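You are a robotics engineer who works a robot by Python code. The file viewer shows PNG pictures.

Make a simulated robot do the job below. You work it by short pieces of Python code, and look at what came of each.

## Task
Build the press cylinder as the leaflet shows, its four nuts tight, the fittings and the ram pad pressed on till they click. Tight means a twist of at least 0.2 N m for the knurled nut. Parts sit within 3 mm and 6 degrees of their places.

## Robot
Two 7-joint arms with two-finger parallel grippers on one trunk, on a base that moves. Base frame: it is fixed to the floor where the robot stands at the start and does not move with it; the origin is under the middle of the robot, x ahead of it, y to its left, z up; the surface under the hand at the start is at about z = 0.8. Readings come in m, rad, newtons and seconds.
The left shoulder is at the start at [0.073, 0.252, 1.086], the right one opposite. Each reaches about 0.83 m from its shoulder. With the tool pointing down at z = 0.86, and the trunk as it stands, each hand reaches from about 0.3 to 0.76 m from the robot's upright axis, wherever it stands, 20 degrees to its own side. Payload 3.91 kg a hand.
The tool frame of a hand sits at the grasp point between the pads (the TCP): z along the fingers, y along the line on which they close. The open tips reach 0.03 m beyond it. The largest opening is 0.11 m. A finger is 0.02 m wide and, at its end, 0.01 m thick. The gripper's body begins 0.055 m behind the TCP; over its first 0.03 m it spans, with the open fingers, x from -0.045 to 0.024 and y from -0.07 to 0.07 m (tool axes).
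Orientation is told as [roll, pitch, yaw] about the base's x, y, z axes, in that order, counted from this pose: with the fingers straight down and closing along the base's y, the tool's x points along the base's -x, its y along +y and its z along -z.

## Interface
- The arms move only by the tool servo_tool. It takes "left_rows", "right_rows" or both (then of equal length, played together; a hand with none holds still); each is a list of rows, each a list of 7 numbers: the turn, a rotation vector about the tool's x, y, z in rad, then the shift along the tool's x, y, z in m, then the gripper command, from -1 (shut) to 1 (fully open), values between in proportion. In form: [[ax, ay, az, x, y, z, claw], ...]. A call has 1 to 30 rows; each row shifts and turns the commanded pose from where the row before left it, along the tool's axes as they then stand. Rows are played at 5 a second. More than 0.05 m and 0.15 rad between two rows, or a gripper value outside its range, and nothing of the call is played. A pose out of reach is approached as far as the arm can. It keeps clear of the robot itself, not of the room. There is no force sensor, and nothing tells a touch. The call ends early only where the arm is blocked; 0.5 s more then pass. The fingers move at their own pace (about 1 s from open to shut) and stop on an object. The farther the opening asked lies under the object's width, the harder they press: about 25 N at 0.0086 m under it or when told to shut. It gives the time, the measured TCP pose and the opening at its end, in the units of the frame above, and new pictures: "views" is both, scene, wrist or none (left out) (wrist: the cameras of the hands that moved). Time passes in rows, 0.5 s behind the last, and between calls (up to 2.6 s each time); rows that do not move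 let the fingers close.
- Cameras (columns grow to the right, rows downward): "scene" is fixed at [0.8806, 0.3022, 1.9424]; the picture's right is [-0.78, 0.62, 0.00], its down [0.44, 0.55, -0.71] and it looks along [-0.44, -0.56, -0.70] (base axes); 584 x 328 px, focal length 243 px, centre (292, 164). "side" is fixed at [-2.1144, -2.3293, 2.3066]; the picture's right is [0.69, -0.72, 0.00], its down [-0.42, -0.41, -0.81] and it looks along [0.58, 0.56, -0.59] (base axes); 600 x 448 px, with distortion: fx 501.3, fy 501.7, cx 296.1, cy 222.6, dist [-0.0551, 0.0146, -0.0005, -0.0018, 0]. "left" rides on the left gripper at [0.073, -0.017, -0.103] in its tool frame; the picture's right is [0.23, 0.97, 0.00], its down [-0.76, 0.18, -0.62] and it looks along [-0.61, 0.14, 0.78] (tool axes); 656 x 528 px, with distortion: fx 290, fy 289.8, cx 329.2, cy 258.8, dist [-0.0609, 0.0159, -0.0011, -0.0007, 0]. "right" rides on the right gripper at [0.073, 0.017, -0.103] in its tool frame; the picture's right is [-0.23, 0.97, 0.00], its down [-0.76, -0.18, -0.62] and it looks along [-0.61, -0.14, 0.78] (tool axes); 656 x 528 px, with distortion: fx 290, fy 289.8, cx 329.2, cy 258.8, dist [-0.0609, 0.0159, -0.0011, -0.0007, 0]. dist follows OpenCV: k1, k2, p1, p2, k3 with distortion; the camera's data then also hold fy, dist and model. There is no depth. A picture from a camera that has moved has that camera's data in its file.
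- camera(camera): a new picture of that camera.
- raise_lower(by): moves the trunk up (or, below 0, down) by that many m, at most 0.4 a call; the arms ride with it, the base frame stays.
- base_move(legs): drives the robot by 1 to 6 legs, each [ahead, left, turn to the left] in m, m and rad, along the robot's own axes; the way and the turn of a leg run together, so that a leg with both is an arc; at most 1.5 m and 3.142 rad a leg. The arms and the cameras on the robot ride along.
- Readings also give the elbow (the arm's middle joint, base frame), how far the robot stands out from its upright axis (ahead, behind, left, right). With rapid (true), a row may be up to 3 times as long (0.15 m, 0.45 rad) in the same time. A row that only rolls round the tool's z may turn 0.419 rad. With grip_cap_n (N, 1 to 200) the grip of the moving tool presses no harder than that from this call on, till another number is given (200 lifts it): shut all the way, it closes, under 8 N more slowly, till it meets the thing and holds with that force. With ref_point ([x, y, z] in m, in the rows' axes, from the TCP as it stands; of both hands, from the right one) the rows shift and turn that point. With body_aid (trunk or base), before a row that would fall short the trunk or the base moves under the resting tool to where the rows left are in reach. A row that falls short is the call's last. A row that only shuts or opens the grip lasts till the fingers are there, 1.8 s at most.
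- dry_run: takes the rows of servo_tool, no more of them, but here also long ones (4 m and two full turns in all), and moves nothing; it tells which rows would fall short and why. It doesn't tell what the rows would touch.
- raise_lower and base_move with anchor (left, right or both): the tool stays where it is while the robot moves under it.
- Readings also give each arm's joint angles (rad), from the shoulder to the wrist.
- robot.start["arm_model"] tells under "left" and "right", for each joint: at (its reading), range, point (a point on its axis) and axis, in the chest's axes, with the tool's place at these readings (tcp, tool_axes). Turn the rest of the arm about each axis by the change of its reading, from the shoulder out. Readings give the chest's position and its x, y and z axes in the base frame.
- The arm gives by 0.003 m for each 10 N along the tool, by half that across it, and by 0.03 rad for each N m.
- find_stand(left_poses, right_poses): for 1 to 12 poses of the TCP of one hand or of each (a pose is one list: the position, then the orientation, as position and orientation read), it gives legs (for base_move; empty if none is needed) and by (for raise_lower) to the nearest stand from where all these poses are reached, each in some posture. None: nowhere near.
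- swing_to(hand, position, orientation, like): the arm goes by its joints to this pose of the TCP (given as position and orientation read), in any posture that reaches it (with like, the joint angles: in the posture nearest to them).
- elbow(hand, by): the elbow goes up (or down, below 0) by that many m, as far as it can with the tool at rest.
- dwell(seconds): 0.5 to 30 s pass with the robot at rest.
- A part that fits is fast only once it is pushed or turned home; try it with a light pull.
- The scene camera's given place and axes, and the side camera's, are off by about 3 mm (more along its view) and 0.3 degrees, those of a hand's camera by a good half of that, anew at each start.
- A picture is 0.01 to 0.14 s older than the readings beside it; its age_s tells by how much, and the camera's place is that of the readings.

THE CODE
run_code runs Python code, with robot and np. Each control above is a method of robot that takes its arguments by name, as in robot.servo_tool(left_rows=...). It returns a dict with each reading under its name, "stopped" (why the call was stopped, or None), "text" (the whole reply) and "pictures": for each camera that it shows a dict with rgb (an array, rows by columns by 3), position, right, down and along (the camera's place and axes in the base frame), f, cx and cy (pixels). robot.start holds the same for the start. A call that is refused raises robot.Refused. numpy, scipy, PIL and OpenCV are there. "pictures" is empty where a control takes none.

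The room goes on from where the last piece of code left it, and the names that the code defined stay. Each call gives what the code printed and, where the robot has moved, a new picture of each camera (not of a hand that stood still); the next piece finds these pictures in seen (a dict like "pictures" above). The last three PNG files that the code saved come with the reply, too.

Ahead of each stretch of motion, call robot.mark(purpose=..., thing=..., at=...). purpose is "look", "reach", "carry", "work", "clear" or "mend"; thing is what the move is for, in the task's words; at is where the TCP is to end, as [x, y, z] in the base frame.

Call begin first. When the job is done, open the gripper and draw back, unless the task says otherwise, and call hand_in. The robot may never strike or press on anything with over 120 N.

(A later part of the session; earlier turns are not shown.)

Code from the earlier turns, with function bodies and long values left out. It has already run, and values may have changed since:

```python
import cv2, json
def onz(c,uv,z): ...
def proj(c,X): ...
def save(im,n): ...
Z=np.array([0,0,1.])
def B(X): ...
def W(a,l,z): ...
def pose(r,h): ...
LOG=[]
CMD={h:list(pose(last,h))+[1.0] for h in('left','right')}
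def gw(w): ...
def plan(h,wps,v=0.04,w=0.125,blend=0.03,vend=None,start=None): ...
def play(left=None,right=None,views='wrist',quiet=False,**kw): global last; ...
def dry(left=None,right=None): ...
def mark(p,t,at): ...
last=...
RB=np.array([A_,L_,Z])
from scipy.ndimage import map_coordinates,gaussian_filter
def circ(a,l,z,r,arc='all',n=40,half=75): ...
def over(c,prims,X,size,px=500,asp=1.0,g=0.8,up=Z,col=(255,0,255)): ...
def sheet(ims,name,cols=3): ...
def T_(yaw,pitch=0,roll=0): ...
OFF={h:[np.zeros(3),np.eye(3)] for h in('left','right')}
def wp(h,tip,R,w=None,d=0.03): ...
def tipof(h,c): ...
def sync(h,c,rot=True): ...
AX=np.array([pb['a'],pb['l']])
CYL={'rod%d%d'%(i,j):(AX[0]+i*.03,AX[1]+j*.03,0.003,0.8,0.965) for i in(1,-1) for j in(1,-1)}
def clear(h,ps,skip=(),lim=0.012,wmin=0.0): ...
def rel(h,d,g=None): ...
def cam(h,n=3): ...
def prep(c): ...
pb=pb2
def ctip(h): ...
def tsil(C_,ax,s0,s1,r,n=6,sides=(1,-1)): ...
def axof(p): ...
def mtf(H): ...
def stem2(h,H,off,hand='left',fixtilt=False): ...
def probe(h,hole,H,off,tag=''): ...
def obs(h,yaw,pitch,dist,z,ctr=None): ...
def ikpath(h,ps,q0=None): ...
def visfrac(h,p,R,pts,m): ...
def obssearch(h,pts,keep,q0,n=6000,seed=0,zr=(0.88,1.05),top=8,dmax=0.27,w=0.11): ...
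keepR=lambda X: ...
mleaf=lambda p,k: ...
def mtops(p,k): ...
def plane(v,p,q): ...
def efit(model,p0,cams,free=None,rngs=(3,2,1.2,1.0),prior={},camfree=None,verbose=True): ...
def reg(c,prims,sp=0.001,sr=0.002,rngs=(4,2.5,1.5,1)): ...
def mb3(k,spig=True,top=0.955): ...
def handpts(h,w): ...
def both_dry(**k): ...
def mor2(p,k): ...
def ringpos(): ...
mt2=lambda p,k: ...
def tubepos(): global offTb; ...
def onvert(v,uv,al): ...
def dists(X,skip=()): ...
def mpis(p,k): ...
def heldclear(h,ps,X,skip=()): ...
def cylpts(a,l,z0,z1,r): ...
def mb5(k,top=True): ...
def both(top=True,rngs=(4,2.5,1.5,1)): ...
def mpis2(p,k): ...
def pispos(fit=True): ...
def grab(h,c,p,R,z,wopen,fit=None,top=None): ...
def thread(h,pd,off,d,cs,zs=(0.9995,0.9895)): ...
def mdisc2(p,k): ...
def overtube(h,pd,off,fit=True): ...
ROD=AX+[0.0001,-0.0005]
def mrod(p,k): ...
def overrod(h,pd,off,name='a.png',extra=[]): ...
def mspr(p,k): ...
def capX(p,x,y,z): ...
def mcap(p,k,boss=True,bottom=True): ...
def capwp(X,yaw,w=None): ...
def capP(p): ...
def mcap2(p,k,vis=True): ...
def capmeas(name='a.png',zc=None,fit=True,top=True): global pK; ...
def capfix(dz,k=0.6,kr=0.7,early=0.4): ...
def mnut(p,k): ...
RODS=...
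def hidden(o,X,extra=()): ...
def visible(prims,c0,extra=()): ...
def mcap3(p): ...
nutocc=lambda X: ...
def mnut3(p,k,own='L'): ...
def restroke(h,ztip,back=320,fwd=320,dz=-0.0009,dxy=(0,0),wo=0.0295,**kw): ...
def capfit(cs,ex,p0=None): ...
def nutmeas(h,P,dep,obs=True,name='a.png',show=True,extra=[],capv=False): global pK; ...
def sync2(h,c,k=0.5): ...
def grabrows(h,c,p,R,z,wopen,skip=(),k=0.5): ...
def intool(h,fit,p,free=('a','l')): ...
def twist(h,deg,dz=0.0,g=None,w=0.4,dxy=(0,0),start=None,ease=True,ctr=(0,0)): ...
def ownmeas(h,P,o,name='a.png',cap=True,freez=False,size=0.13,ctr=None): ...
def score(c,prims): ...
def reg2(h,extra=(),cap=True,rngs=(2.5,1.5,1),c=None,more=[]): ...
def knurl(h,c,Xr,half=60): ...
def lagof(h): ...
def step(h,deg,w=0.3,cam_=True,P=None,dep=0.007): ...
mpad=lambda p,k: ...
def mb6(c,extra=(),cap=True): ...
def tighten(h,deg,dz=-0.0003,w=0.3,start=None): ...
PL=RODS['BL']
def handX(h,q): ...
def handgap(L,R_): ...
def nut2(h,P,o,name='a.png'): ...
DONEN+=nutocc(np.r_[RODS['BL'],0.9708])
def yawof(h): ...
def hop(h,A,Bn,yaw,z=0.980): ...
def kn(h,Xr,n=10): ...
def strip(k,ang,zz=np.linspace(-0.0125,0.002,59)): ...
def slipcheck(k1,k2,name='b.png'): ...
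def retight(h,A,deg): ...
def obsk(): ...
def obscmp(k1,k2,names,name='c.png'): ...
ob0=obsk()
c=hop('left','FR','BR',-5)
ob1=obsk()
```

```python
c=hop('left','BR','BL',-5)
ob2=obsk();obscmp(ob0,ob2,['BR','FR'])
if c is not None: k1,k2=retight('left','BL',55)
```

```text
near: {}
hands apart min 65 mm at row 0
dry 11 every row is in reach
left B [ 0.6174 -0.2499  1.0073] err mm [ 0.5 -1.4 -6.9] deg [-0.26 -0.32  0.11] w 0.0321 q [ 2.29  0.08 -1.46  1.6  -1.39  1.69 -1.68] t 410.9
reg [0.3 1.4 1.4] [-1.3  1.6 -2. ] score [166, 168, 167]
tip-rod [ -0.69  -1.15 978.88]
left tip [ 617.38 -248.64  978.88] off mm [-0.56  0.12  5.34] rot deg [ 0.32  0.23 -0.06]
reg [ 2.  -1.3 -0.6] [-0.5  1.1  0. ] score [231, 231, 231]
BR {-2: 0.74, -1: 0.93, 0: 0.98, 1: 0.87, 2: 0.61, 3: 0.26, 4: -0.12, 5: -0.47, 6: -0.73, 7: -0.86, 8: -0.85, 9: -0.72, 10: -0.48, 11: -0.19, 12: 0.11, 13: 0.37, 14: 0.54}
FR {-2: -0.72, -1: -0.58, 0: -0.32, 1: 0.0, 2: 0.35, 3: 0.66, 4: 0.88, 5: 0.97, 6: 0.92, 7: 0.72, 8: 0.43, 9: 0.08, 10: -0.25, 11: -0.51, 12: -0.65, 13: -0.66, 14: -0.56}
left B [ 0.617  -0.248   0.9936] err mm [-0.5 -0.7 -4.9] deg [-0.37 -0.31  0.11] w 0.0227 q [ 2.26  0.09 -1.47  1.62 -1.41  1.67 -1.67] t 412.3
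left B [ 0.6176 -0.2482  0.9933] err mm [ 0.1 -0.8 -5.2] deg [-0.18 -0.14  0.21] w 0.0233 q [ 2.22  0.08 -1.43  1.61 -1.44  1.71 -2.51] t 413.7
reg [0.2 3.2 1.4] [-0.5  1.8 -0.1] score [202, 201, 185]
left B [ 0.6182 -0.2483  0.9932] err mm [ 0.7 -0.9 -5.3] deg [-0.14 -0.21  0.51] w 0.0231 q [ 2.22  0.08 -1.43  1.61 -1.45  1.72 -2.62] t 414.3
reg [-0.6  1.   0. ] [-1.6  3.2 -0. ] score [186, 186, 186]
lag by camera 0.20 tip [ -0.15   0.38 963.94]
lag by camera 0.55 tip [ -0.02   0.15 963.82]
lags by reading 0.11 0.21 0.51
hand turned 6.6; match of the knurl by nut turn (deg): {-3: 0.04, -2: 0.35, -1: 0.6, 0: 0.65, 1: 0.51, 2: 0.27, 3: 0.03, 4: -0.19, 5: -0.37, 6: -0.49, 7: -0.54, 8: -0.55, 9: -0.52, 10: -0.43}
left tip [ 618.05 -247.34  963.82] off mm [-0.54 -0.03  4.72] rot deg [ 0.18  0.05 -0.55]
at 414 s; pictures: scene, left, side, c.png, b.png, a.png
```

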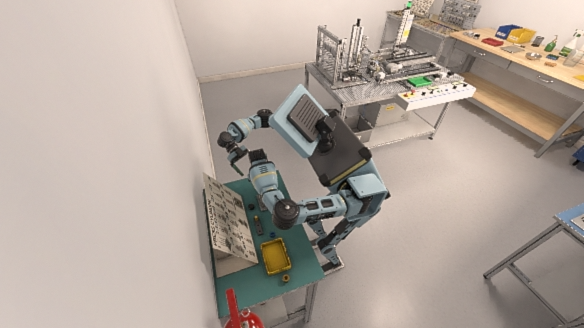

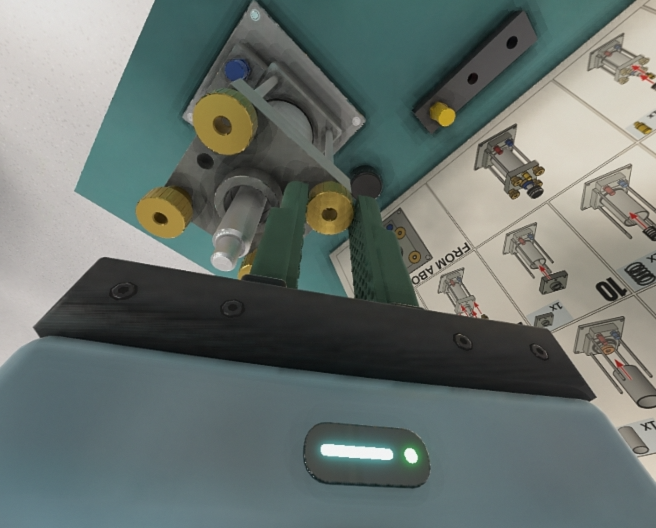

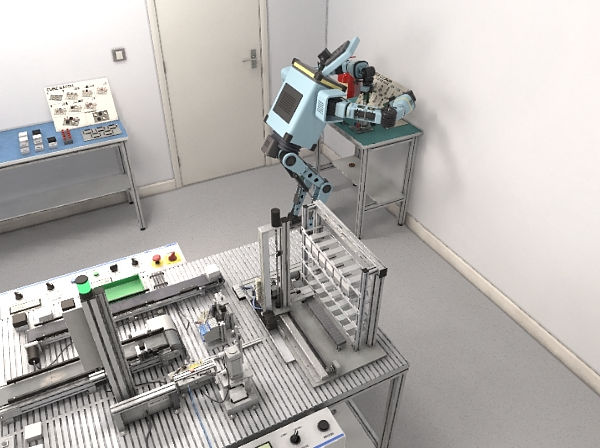

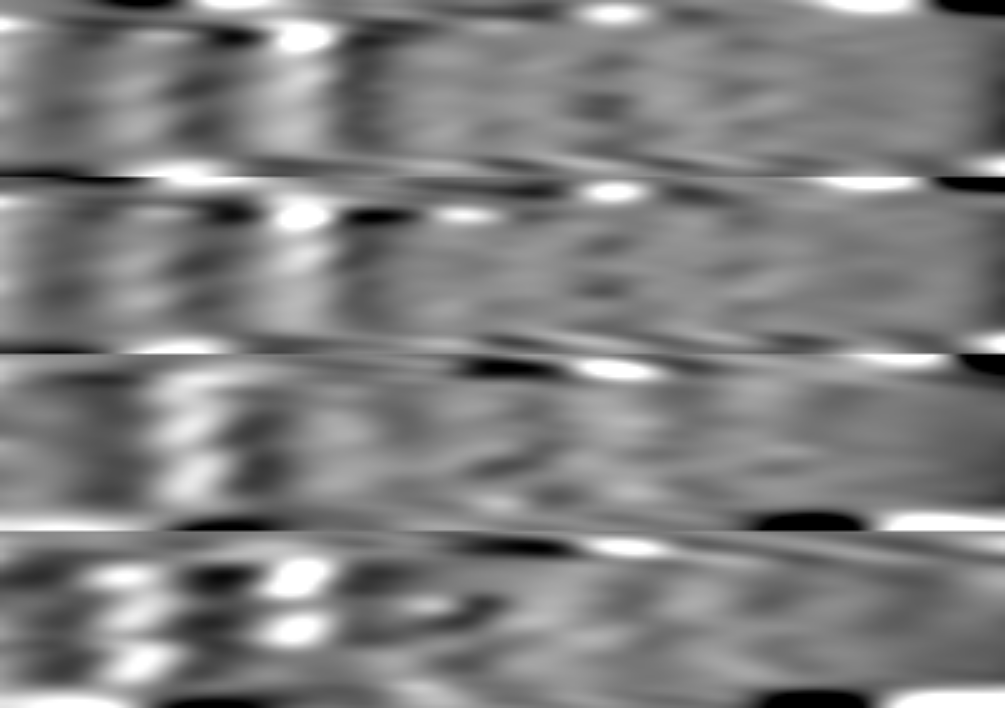

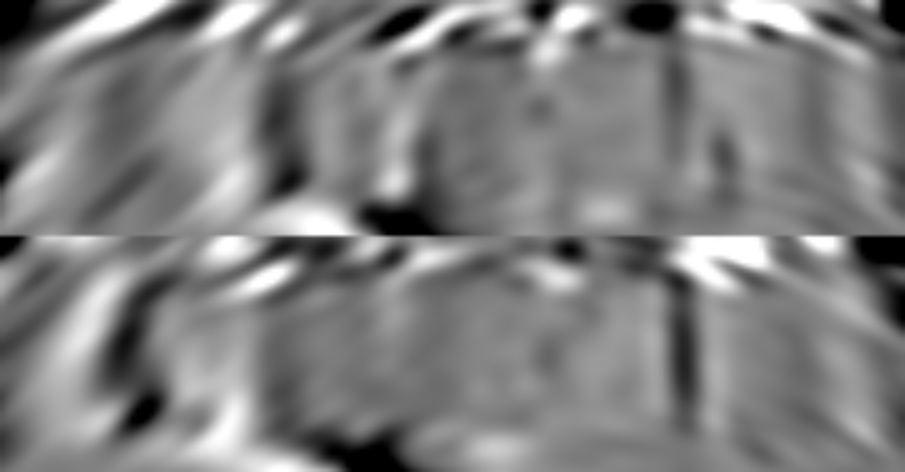

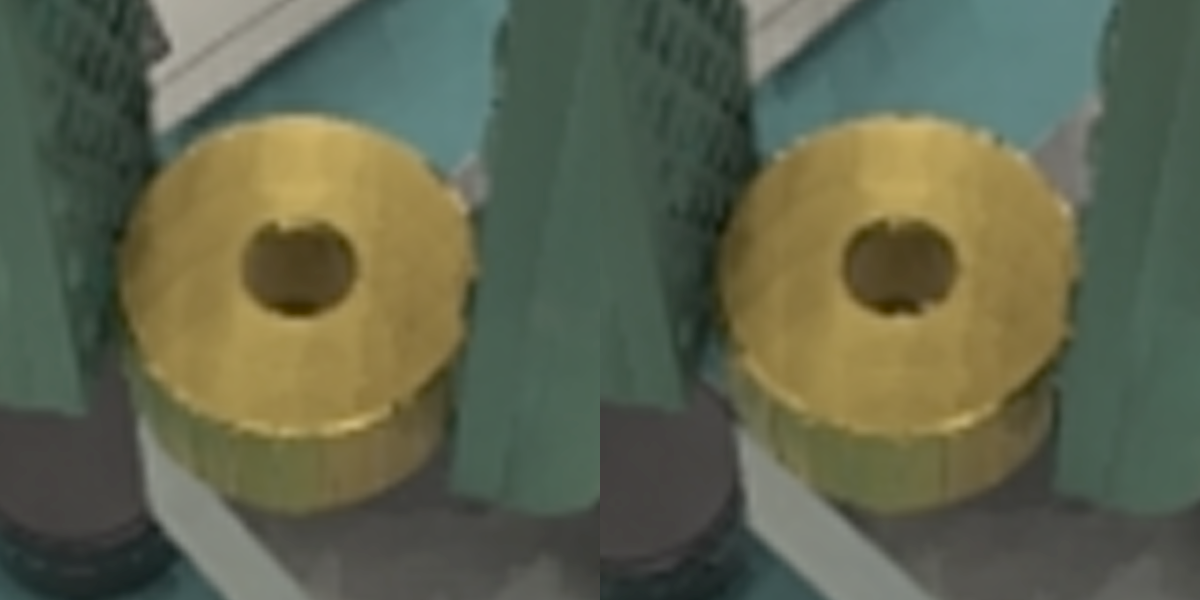

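```python
z0=ctip('left')[2]
play(left=plan('left',[rel('left',(0,0,0.0075))],v=0.004,vend=0.003))
X,t,cs,oN=nut2('left',PL,np.array([0,0,-0.007]))
print('raised cmd %.1f, tip rose %.1f mm'%((ctip('left')[2]-z0)*1e3,(t[2]-z0)*1e3))
```

```text
left B [ 0.6188 -0.2484  0.9951] err mm [  1.3  -1.  -10.9] deg [ 0.03 -0.05  0.51] w 0.0232 q [ 2.22  0.07 -1.42  1.61 -1.44  1.72 -2.62] t 415.3
reg [-0.2  1.6  1. ] [-0.9  1.1  0.2] score [175, 175, 174]
reg [ 2.8 -0.8 -1.9] [-0.6  1.  -0.1] score [206, 206, 206]
nut-rod [-0.16  0.49] top 971.54 | tip-rod [ -0.02  -0.   966.5 ] in tool [ 0.5   0.14 -5.03] give -4.8 yaw -59.57 lag 0.43 tilt [ 0.01 -0.03]
raised cmd 7.5, tip rose 2.7 mm
at 415 s; pictures: scene, side, a.png
```

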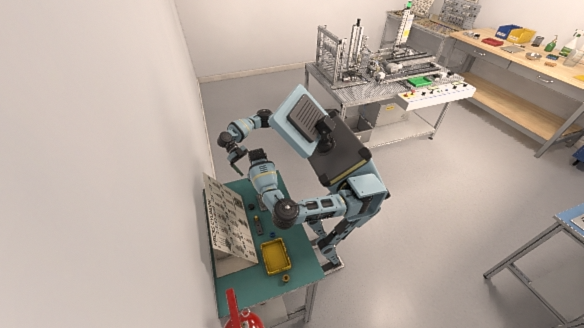

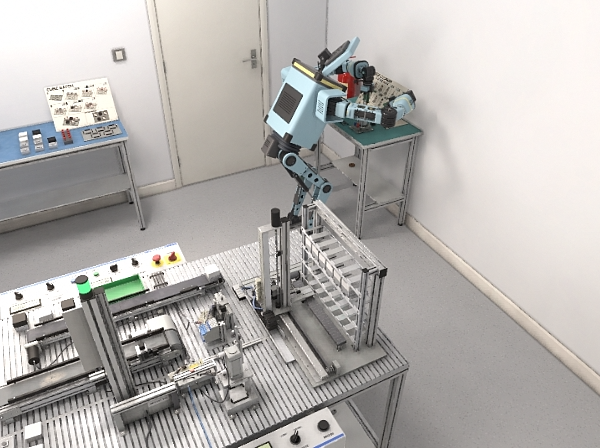

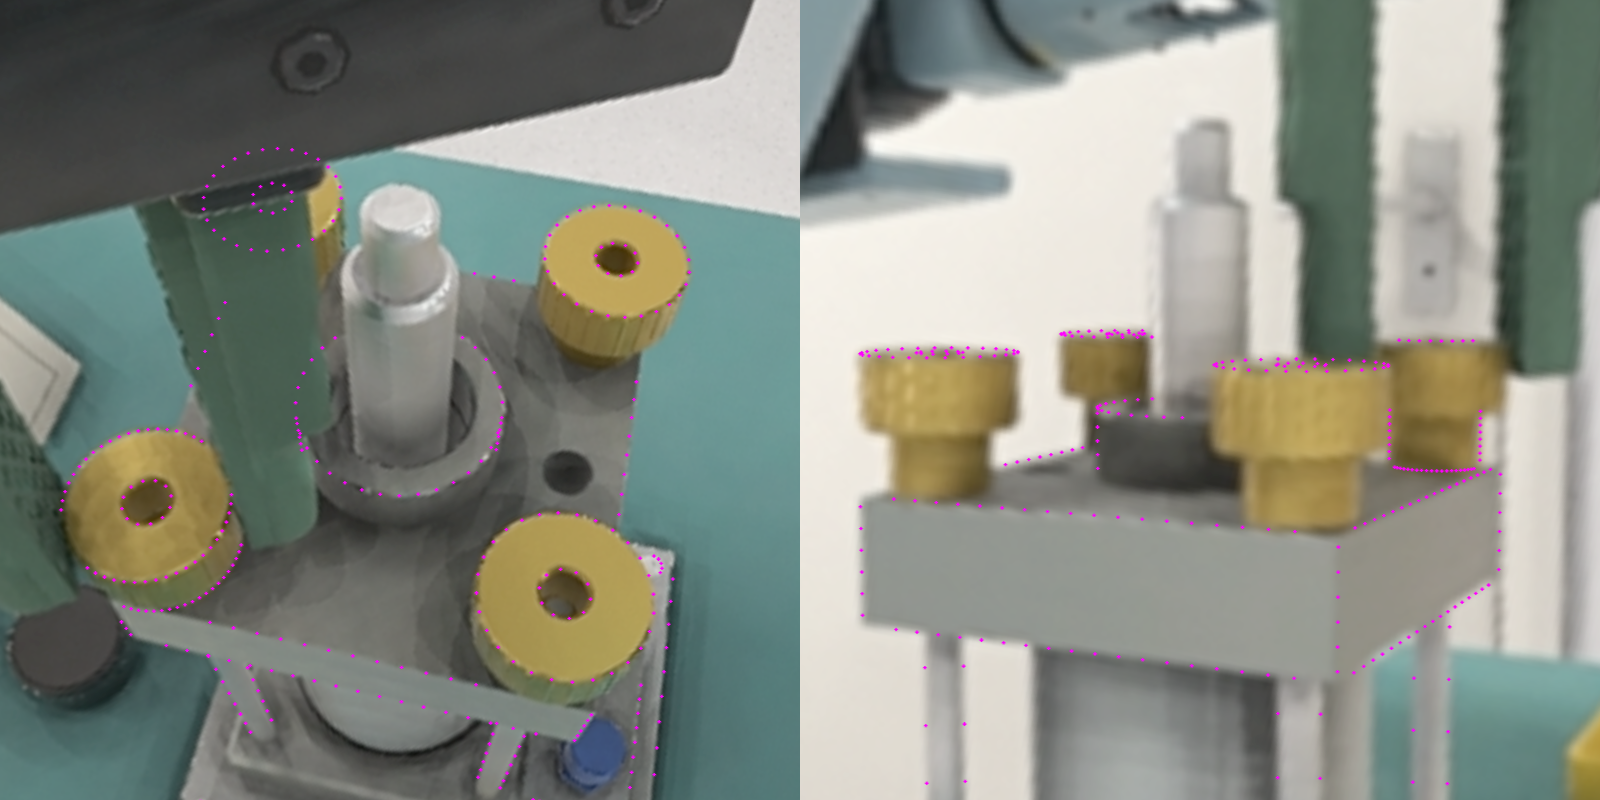

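```python
print(last['text'])
last=robot.dwell(seconds=1.5)
print('err',np.round(B(pose(last,'left')[0]-CMD['left'][0])*1e3,1),'lag %.2f'%lagof('left'),last['left_grip_width'],last['t'])
X,t,cs,oN=nut2('left',PL,np.array([0,0,-0.005]))
print('tip rose %.1f mm'%((t[2]-z0)*1e3))
```

```text
t: 415.3
left_position: [0.5073, -0.4328, 0.9951]
left_orientation: [0.001, 0.0, -1.363]
left_grip_width: 0.0232
left_joint angles: [2.224, 0.073, -1.421, 1.606, -1.443, 1.724, -2.623]
left_elbow: [0.5688, -0.1351, 1.1353]
right_position: [0.4897, -0.5913, 0.9936]
right_orientation: [-0.001, -1.019, 1.804]
right_grip_width: 0.1094
right_joint angles: [2.005, 0.93, -1.419, 1.557, 2.525, -1.562, -1.48]
right_elbow: [0.2253, -0.8067, 1.0738]
left joints allow a turn about the tool's z of: [0.349, -5.934]
trunk travel left (down, up): [-0.355, 0.16]
robot x, y, heading: [0.1083, -0.2384, -0.334]
stands out: [0.622, 0.305, 0.317, 0.572]
chest position: [0.1618, -0.2559, 1.1002]
chest axes: [[0.8148, -0.2812, -0.507], [0.3262, 0.9453, -0.0001], [0.4793, -0.1653, 0.8619]]
err [  1.4  -1.1 -10.4] lag 0.51 0.0228 416.8
reg [0.1 1.6 1.1] [-1.3  1.7 -1.2] score [178, 178, 177]
reg [ 2.7 -0.6 -2. ] [-0.7  1.7 -0.4] score [209, 209, 209]
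nut-rod [0.1 0.2] top 970.96 | tip-rod [  0.12  -0.1  967.09] in tool [ 0.27  0.13 -3.87] give -4.2 yaw -59.64 lag 0.36 tilt [ 0.   -0.05]
tip rose 3.3 mm
at 417 s; pictures: scene, side, a.png
```

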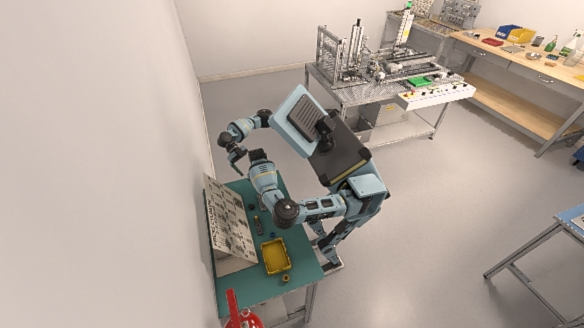

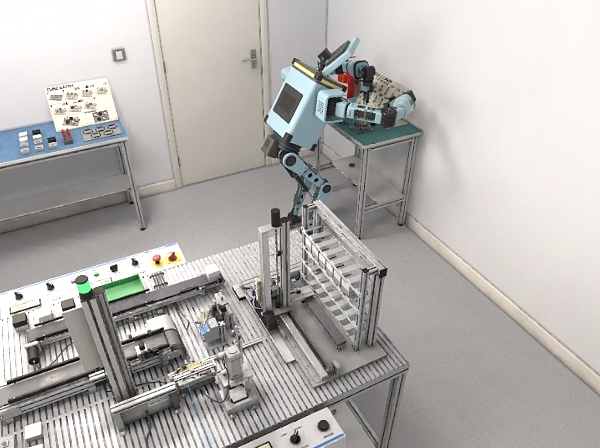

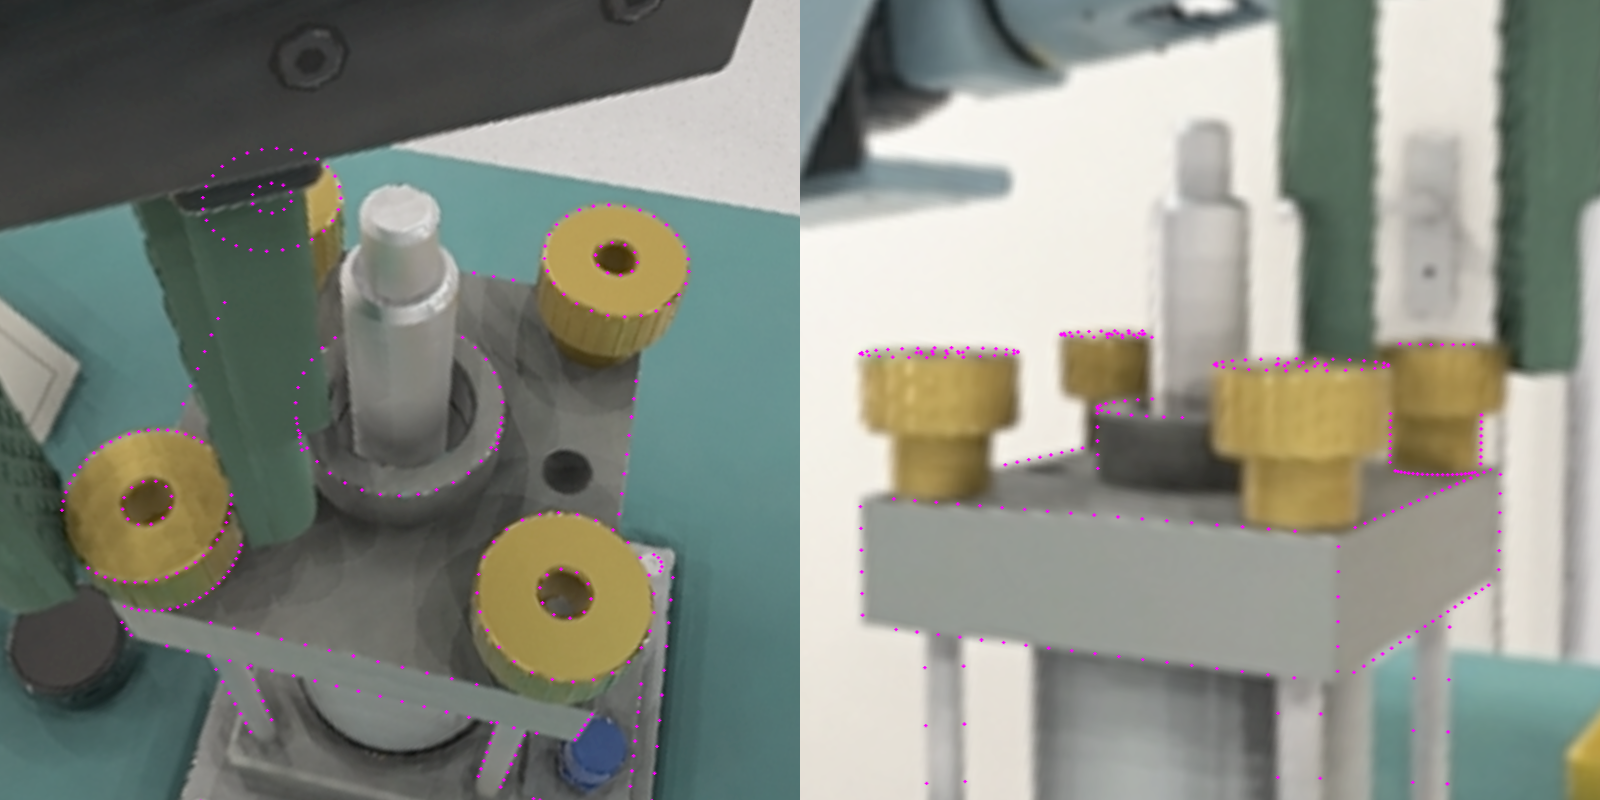

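```python
for i,(C_,r) in enumerate(LOG):
    if r['t']>60: break
    p,R=pose(r,'left');e=B(p-C_['left'][0])*1e3;tip=B(p+R[:,2]*0.03)
    print(i,r['t'],'tip',np.round(tip*1e3,1),'err',np.round(e,1),'w',r['left_grip_width'],'g %.2f'%C_['left'][2])
print(pb)
print(robot.start['text'][:1500])
```

```text
0 5.0 tip [ 741.1 -130.2 1078.4] err [-0.5 -0.2 -0.7] w 0.1099 g 1.00
1 12.1 tip [ 669.2 -102.5  884.6] err [ 1.  -2.4 -0.5] w 0.0279 g -0.49
2 13.3 tip [680.9 -98.3 834.1] err [ 1.2 -2.8 -1.1] w 0.0279 g -0.49
3 14.7 tip [680.2 -96.7 821.5] err [ 1.6 -2.   0.1] w 0.0129 g -1.00
4 17.5 tip [ 535.2 -260.7  856.5] err [-0.  -2.4 -1.2] w 0.0128 g -1.00
5 18.6 tip [ 535.1 -259.8  845.5] err [-0.3 -1.3  1.3] w 0.0128 g -1.00
6 19.8 tip [ 533.5 -260.4  838.1] err [-2.1 -2.   6.3] w 0.0125 g -1.00
7 21.1 tip [ 536.1 -260.6  842.1] err [ 0.8 -2.   0.3] w 0.0126 g -1.00
8 23.0 tip [ 533.3 -260.3  846. ] err [-2.6 -1.7 10.2] w 0.0129 g -1.00
9 23.9 tip [ 531.2 -261.2  843.1] err [-4.6 -2.5 11.3] w 0.0129 g -1.00
10 24.9 tip [ 526.9 -260.9  840.8] err [-8.8 -2.2 13. ] w 0.0129 g -1.00
11 26.4 tip [ 527.9 -262.1  856.6] err [-0.8 -3.3  0.5] w 0.0123 g -1.00
12 29.0 tip [ 518.  -261.6  837.5] err [-3.7 -3.4  1.1] w 0.013 g -1.00
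13 31.0 tip [ 534.3 -259.9  851.9] err [-0.3 -2.   1.2] w 0.0128 g -1.00
14 31.8 tip [ 534.1 -260.5  847.2] err [ 0.8 -2.3 -0.6] w 0.0128 g -1.00
15 33.3 tip [ 535.2 -259.5  844.2] err [ 2.2 -1.7 -0.5] w 0.0128 g -1.00
16 34.5 tip [ 534.3 -260.6  837.6] err [ 1.2 -2.7  1.2] w 0.0128 g -1.00
17 35.2 tip [ 534.8 -261.3  837.6] err [ 1.6 -3.4  5.7] w 0.0128 g -1.00
18 36.0 tip [ 534.8 -261.3  837.6] err [ 1.5 -3.5  9.6] w 0.0127 g -1.00
19 36.8 tip [ 534.9 -261.3  837.7] err [ 1.7 -3.5  0.9] w 0.0127 g -1.00
20 38.1 tip [ 532.8 -260.2  840.2] err [-0.2 -2.3 -2.2] w 0.0137 g -1.00
21 39.3 tip [ 532.4 -259.3  840.3] err [-0.6 -1.4 -2.1] w 0.0254 g -0.55
22 42.0 tip [ 677.6 -132.9  843.9] err [-0.9 -1.4 -2. ] w 0.0254 g -0.55
23 43.5 tip [ 678.5 -133.1  822.4] err [-0.6 -1.1 -1.6] w 0.0128 g -1.00
24 46.7 tip [ 535.2 -297.2  856.8] err [-0.7 -2.6 -1.9] w 0.0127 g -1.00
25 47.7 tip [ 533.4 -296.1  852.8] err [-1.  -1.5 -0.4] w 0.0127 g -1.00
26 48.8 tip [ 533.5 -297.5  847.8] err [-1.5 -2.8  0.1] w 0.0127 g -1.00
27 49.9 tip [ 535.4 -296.3  842.8] err [ 0.3 -1.6  4.1] w 0.0127 g -1.00
28 50.9 tip [ 534.9 -295.9  839.7] err [-0.3 -1.3  8.5] w 0.0127 g -1.00
29 51.7 tip [ 535.  -296.   839.7] err [ 0.1 -1.4  0.4] w 0.0127 g -1.00
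30 53.1 tip [ 535.7 -296.8  845.1] err [ 0.9 -2.   0.8] w 0.0137 g -1.00
31 53.7 tip [ 535.8 -296.9  845.6] err [ 1.  -2.2  1.2] w 0.0238 g -0.56
32 56.6 tip [ 614.1 -153.7  929.6] err [ 1.  -1.3 -0.5] w 0.1098 g 1.00
33 59.4 tip [ 613.9 -153.8  929.5] err [ 0.7 -1.4 -0.6] w 0.1098 g 1.00
{'a': np.float64(0.5880694296380014), 'l': np.float64(-0.27748377231918897), 's': np.float64(0.029912805579452736), 'zs': np.float64(0.8402932801161767), 'rs': np.float64(0.024505330072753528), 'zp': np.float64(0.8455664523173986), 'rp': np.float64(0.004121166294864827), 'ah': np.float64(0.5341965805350204), 'lh': np.float64(0.017994840210020735), 'zh': np.float64(0.829315007836382), 'rh': np.float64(0.003661419959178462), 'rr': np.float64(0.0030256545002605314), 'zb': np.float64(0.8291415460410472), 'am': np.float64(0.5220599710038247), 'wm': np.float64(0.02995772149775613), 'ap0': np.float64(0.5118511767533188), 'ap1': np.float64(0.6400045710372283), 'wp': np.float64(0.05791542810140031), 'zpl': np.float64(0.8066925002670202), 'ls': np.float64(0.05101824483116584), 'as0': np.float64(0.5193460310272944), 'as1': np.float64(0.6330325508162595), 'rsc': np.float64(0.0036395515970129187)}
t: 0.0
left_position: [0.4601, -0.0153, 1.2073]
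left_orientation: [0.0, -0.002, 0.002]
left_grip_width: 0.1099
left_joint angles: [2.62, 0.052, -1.297, 1.185, -1.168, 2.011, -1.843]
left_elbow: [0.3594, 0.241, 1.2577]
right_position: [0.3131, -0.3878, 1.162]
right_orientation: [0.0, 0.001, -0.001]
right_grip_width: 0.1102
right_joint angles: [0.688, 1.988, 0.501, 2.056, -0.862, 1.89, -2.461]
right_elbow: [0.0767, -0.5508, 1.2347]
trunk travel left (down, up): [-0.35, 0.164]
robot x, y, heading: [0.0016, -0.0011, 0.002]
stands out: [0.506, 0.306, 0.316, 0.63]
chest position: [0.0557, -0.0002, 1.0961]
chest axes: [[0.8595, 0.0, -0.5112], [0.0, 1.0, 0.0], [0.5112, 0.0, 0.8595]]
at 417 s; pictures: none, as the robot has not moved
```

```python
z1=t[2]
play(left=plan('left',[rel('left',(0,0,-0.0122))],v=0.003,vend=0.0015))
X,t,cs,oN=nut2('left',PL,np.array([0,0,-0.005]))
print('tip fell %.1f mm'%((z1-t[2])*1e3))
```

```text
left B [ 0.6186 -0.248   0.995 ] err mm [ 1.1 -0.7  1.2] deg [-0.65 -0.37 -0.07] w 0.0229 q [ 2.24  0.08 -1.44  1.61 -1.43  1.7  -2.63] t 418.2
reg [0.8 1.9 1.3] [-0.6  1.7 -2.3] score [191, 192, 191]
reg [ 1.   0.2 -0.1] [ 0.5  1.3 -0.2] score [225, 225, 225]
nut-rod [0.03 0.13] top 971.01 | tip-rod [  0.14  -0.13 966.48] in tool [ 0.22  0.03 -4.54] give 7.4 yaw -60.05 lag -0.05 tilt [ 0.3  -0.77]
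tip fell 0.6 mm
at 418 s; pictures: scene, side, a.png
```

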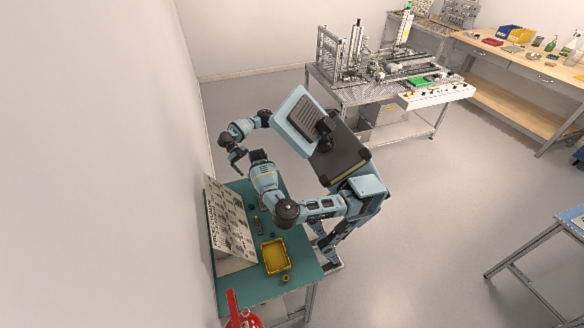

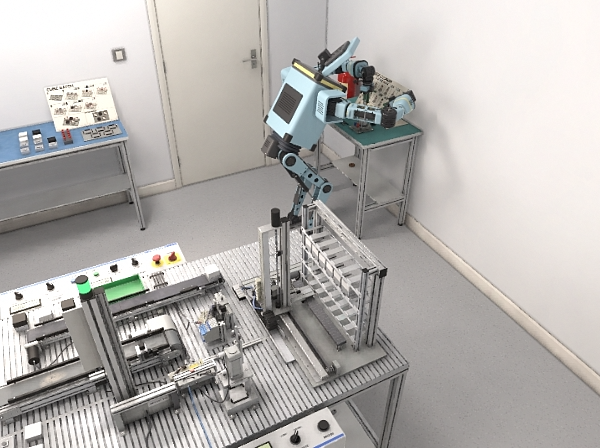

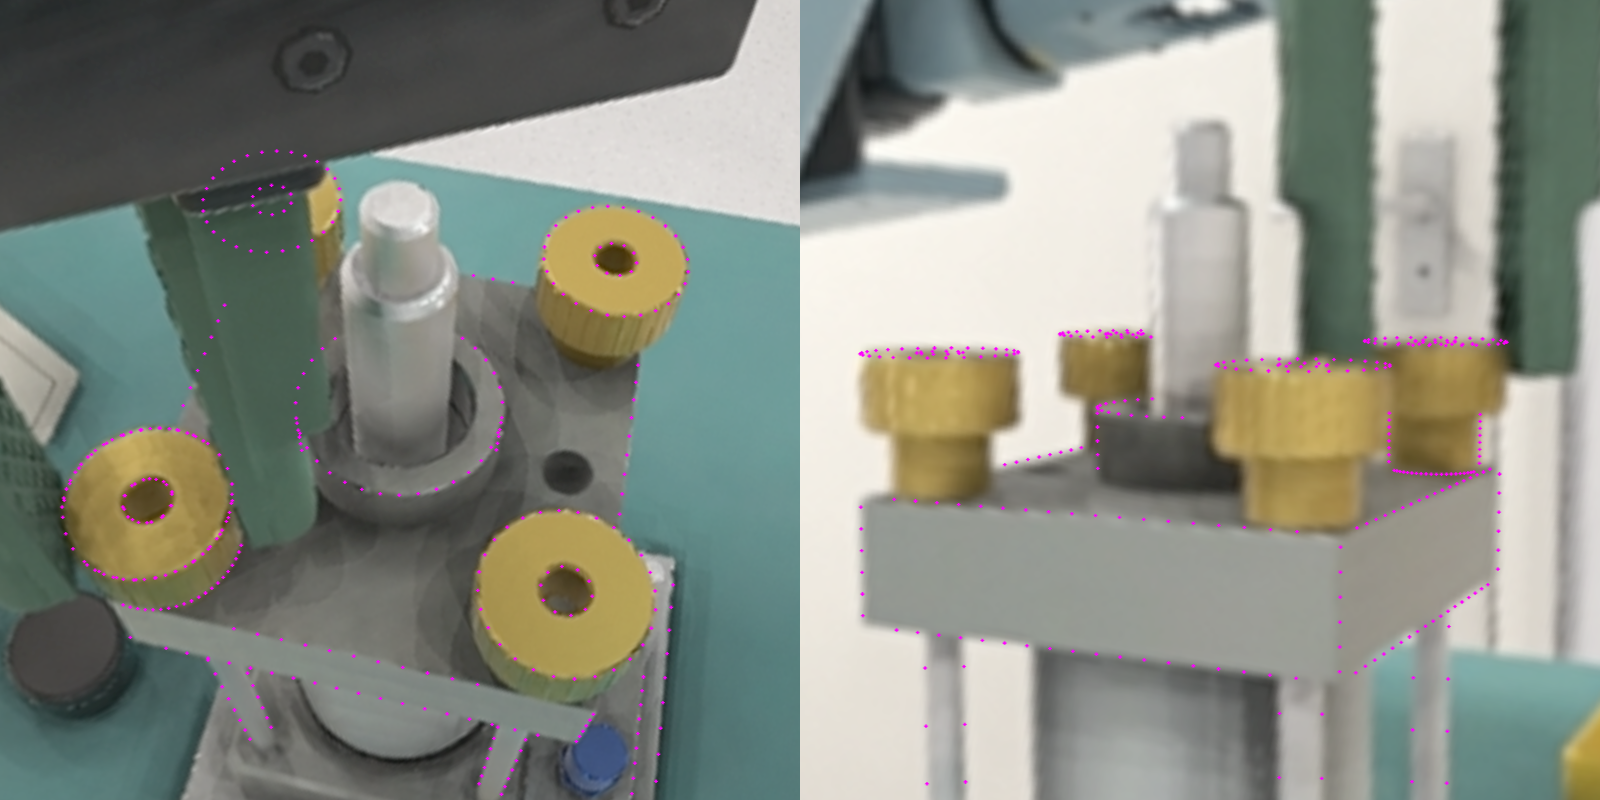

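```python
ab,lb=CYL['bush'][:2]
un=plan('left',[rel('left',(0,0,0.0072))],v=0.005,vend=0.005);o=[un[-1][0],un[-1][1],gw(0.031)]
upL=un+[o]+plan('left',[wp('left',(*PL,0.985),T_(-60))],v=0.02,vend=0.02,start=o)
for YBu in(-60,-45,-75):
    psL=plan('left',[wp('left',(0.618,-0.18,0.995),T_(-60)),wp('left',(ab,lb-0.06,0.94),T_(YBu),0.042),wp('left',(ab,lb,0.89),T_(YBu)),wp('left',(ab,lb,0.855),T_(YBu))],v=0.045,start=upL[-1])
    print(YBu,len(psL),ikpath('left',upL+psL));clear('left',upL+psL,skip=('capIn','nBL','rod11','bossIn','pisIn','pisTop'),wmin=0.03);dry(left=upL+psL)
```

```text
-60 13 (array([ 2.77,  1.03, -2.47,  2.26, -1.66,  1.19, -2.9 ]), np.float64(0.092))
near: {}
dry 19 left hand would fall short: row 14, 15, 16, 17, 18 (row 14: joint 6, 7 at its end (1 is at the shoulder); short by 0.017 m and 0.0 rad; another posture of the arm reaches the last pose; with body_aid the robot looks for a place from which the rows are in reach)
-45 13 (array([ 2.48,  1.22, -2.05,  2.15, -1.61,  1.43, -2.9 ]), np.float64(0.0482))
near: {}
dry 19 left hand would fall short: row 16, 17, 18 (row 16: joint 7 at its end (1 is at the shoulder); short by 0.012 m and 0.0 rad; another posture of the arm reaches the last pose; with body_aid the robot looks for a place from which the rows are in reach)
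-75 13 (array([ 2.87,  0.97, -2.47,  2.4 , -1.69,  1.21, -2.9 ]), np.float64(0.1326))
near: {}
dry 19 left hand would fall short: row 13, 14, 15, 16, 17, 18 (row 13: joint 6, 7 at its end (1 is at the shoulder); short by 0.034 m and 0.035 rad; another posture of the arm reaches the last pose; with body_aid the robot looks for a place from which the rows are in reach)
at 418 s; pictures: scene, side
```

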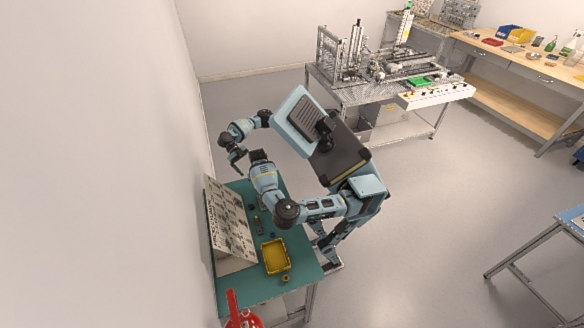

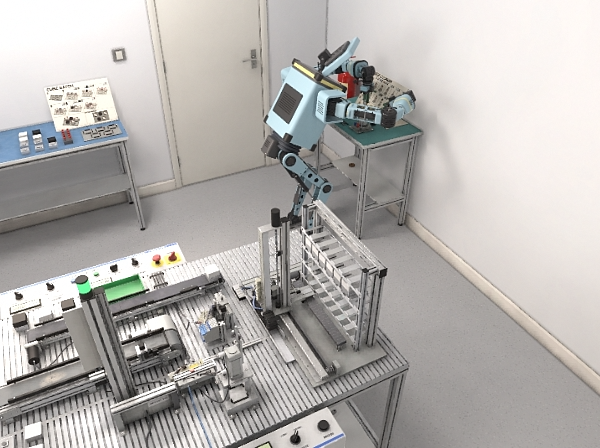

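```python
YBu=55
psL=plan('left',[wp('left',(0.618,-0.19,0.995),T_(-40)),wp('left',(ab,lb-0.08,0.94),T_(35),0.042),wp('left',(ab,lb,0.895),T_(YBu)),wp('left',(ab,lb,0.857),T_(YBu))],v=0.045,w=0.145,start=upL[-1])
print(len(psL),ikpath('left',upL+psL));d=clear('left',upL+psL,skip=('capIn','nBL','rod11','bossIn'),wmin=0.03);rr=dry(left=upL+psL)
if 'every row is in reach' in rr and d>0.002:
    mark('clear','knurled nut',W(*PL,1.015));play(left=upL,views='none',quiet=True)
    mark('reach','brass bush',W(ab,lb,0.827+0.03));play(left=psL)
    cL=cam('left');print(tipof('left',cL)[0])
    sheet([over(cL,[],(ab,lb,0.82),0.08,800)],'a.png',1)
```

```text
17 (array([ 2.11,  1.26, -1.59,  2.04, -1.58,  1.55, -1.4 ]), np.float64(0.0003))
near: {'fing-pisIn': 2.6, 'fing-pisTop': 5.5}
dry 23 every row is in reach
left B [0.624  0.1732 0.8839] err mm [-0.5  0.2 -7.8] deg [-0.41  0.01 -0.13] w 0.0413 q [ 2.08  1.26 -1.59  2.04 -1.59  1.53 -1.4 ] t 423.8
[0.6228 0.173  0.8532]
at 424 s; pictures: scene, left, side, a.png
```

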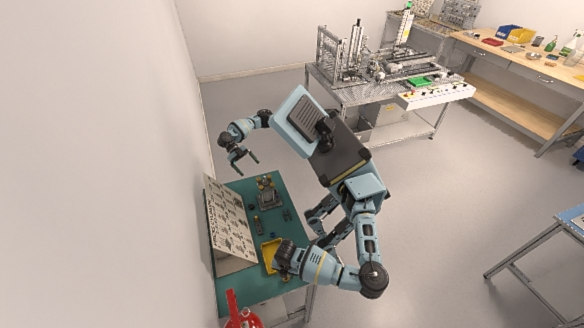

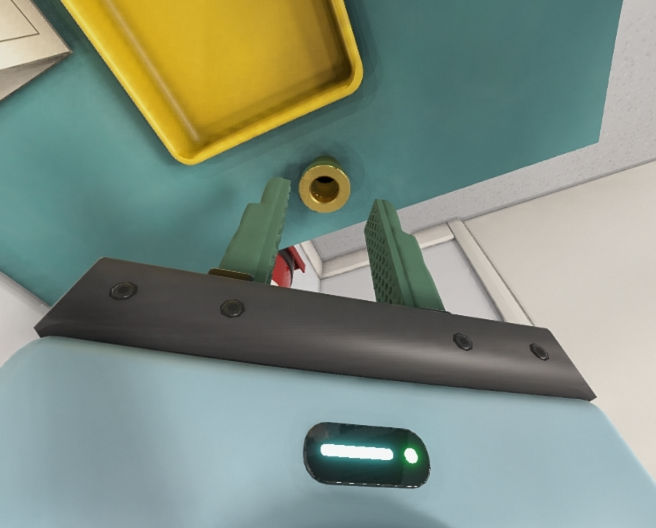

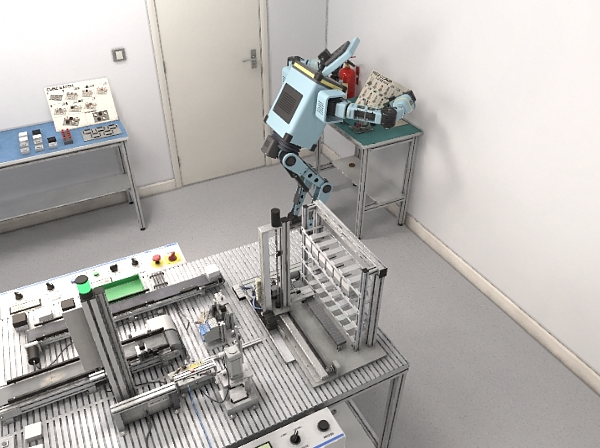

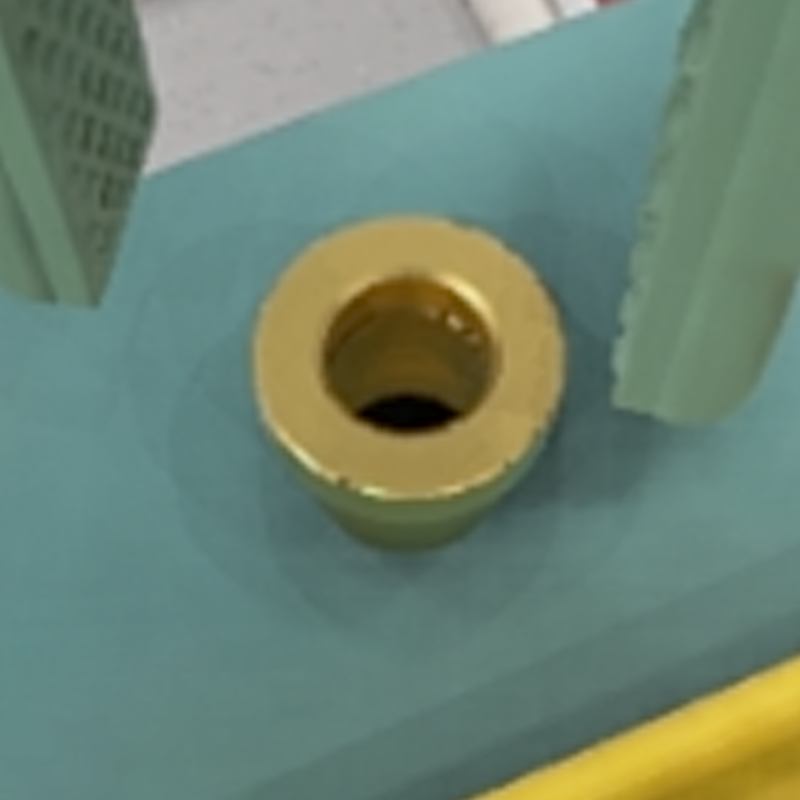

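```python
def mbush(p,k):
    a,l,z=p['a'],p['l'],p['z']
    out=[circ(a,l,z,p['ro'],n=36),circ(a,l,z,p['ri'],n=24),circ(a,l,z-p['tf'],p['ro'],'near',half=45)]
    if 'zt' in p: out+=[circ(a,l,p['zt'],p['rb'],'near',half=50),circ(a,l,p['zt'],p['ri'],'far',half=30)]
    return out
res=[]
for z in(0.822,0.826,0.830):
    X=onz(cL,(324.5,188),z)
    q,_=efit(mbush,dict(a=X[0],l=X[1],z=z,ro=0.0145,ri=0.0085,tf=0.005,rb=0.0107,zt=0.7995),{'L':cL},free=['a','l','z','ro','ri','tf','rb'],rngs=(3,2,1.5,1),prior=dict(rb=0.0004));res.append(q)
sheet([over(cL,mbush(q,'L'),(ab,lb,0.82),0.055,550) for q in res],'a.png',3)
cO=reg2('right',DONEN);sheet([over(cO,[],(ab,lb,0.82),0.12,600),over(cO,mb6(cO,DONEN),(AX[0],AX[1],0.97),0.13,600)],'b.png',2)
```

```text
a=627.62(0.18) l=177.14(0.39) z=820.56(0.93) ro=15.67(0.10) ri=8.71(0.08) tf=6.85(0.25) rb=10.85(0.39) | med px 0.12
a=626.21(0.04) l=173.91(0.07) z=828.23(0.17) ro=14.94(0.04) ri=8.31(0.05) tf=6.53(0.24) rb=10.67(0.08) | med px 0.09
a=626.21(0.04) l=173.91(0.07) z=828.23(0.17) ro=14.94(0.04) ri=8.31(0.05) tf=6.53(0.24) rb=10.67(0.08) | med px 0.09
reg [ 1.2 -0.  -0. ] [1.2 0.9 0.1] score [221, 221, 222]
at 424 s; pictures: a.png, b.png
```

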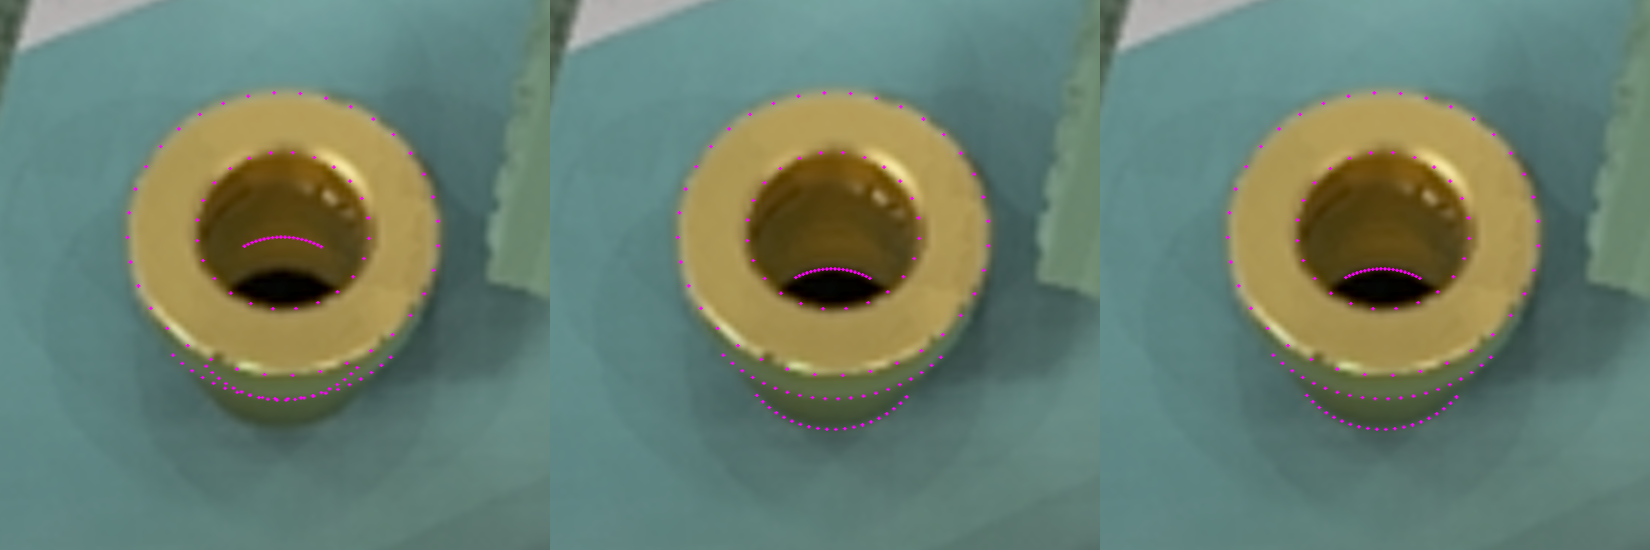

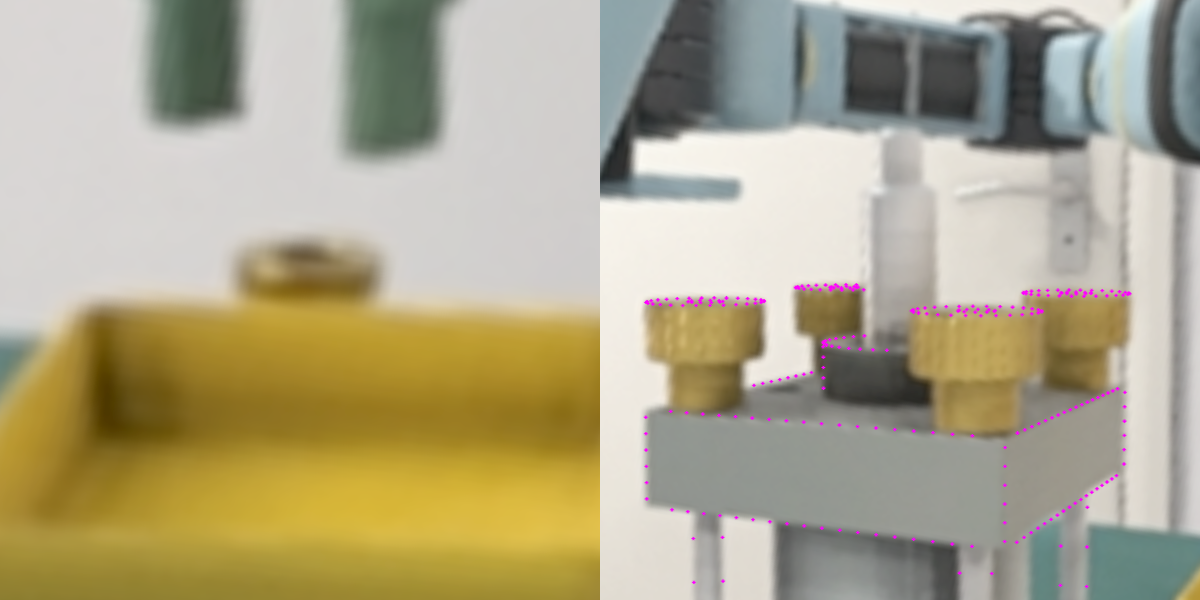

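```python
pBu=res[1]
# rebase my bookkeeping of the commanded pose for the 6 mm by which it has drifted
CMD['left'][0]=CMD['left'][0]+np.array([0,0,-0.006])+RB.T@np.array([0,-0.0007,0])
gl=grabrows('left',cL,pBu,T_(YBu),0.8227,0.039,('bush',),k=0.6)
play(left=gl+[[gl[-1][0],gl[-1][1],-1.0]])
mb_=lambda p,k:mbush({x:v for x,v in p.items() if x!='zt'},k)
cG,qB,oB=intool('left',mb_,pBu)
sheet([over(cG,mb_(qB,'L'),(qB['a'],qB['l'],0.82),0.06,700)],'a.png',1)
del CYL['bush']
OFF['left']=[np.array([0.0,0.3,-0.7])*1e-3,np.eye(3)]
HB=0.0287;sh=-(T_(0)@np.r_[oB[:2],0]);zt=1.008+0.003+HB+oB[2]
wps=[rel('left',(0,0,0.05)),wp('left',(0.615,0.05,0.97),T_(38)),wp('left',(0.595,-0.19,zt+0.012),T_(8)),wp('left',np.r_[ROD,zt+0.012]+sh,T_(0)),wp('left',np.r_[ROD,zt]+sh,T_(0))]
psB=plan('left',wps,v=0.045,vend=0.004,blend=0.025)
Xb=np.vstack([cylpts(0,0,0.03+oB[2],0.03+oB[2]+0.0065,0.015),cylpts(0,0,0.03+oB[2],0.03+oB[2]+HB,0.0107),[[0,0,0.03+oB[2]+HB]]])
heldclear('left',psB,Xb);both_dry(left=psB,wmin={'left':0.03});handgap(psB,[CMD['right']]);print(len(psB),zt)
```

```text
left OFF [ 1.36 -0.57  1.75] rot deg [ 0.43 -0.09 -0.06]
near: {'fing-tray': 7.8}
left B [0.6266 0.1711 0.852 ] err mm [-1.  -2.3 -2.5] deg [-0.11 -0.06 -0.07] w 0.0279 q [ 2.02  1.25 -1.61  2.02 -1.65  1.47 -1.4 ] t 425.7
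left tip [626.7 171.8 822.2] in tool [-1.03 -0.2  -6.04] tilt [ 0.03 -0.11]
held near: {'pisTop': 3.0}
near: {'fing-tray': 10.5}
dry 17 every row is in reach
hands apart min 112 mm at row 16
17 1.0336615025760716
at 426 s; pictures: scene, left, side, a.png
```

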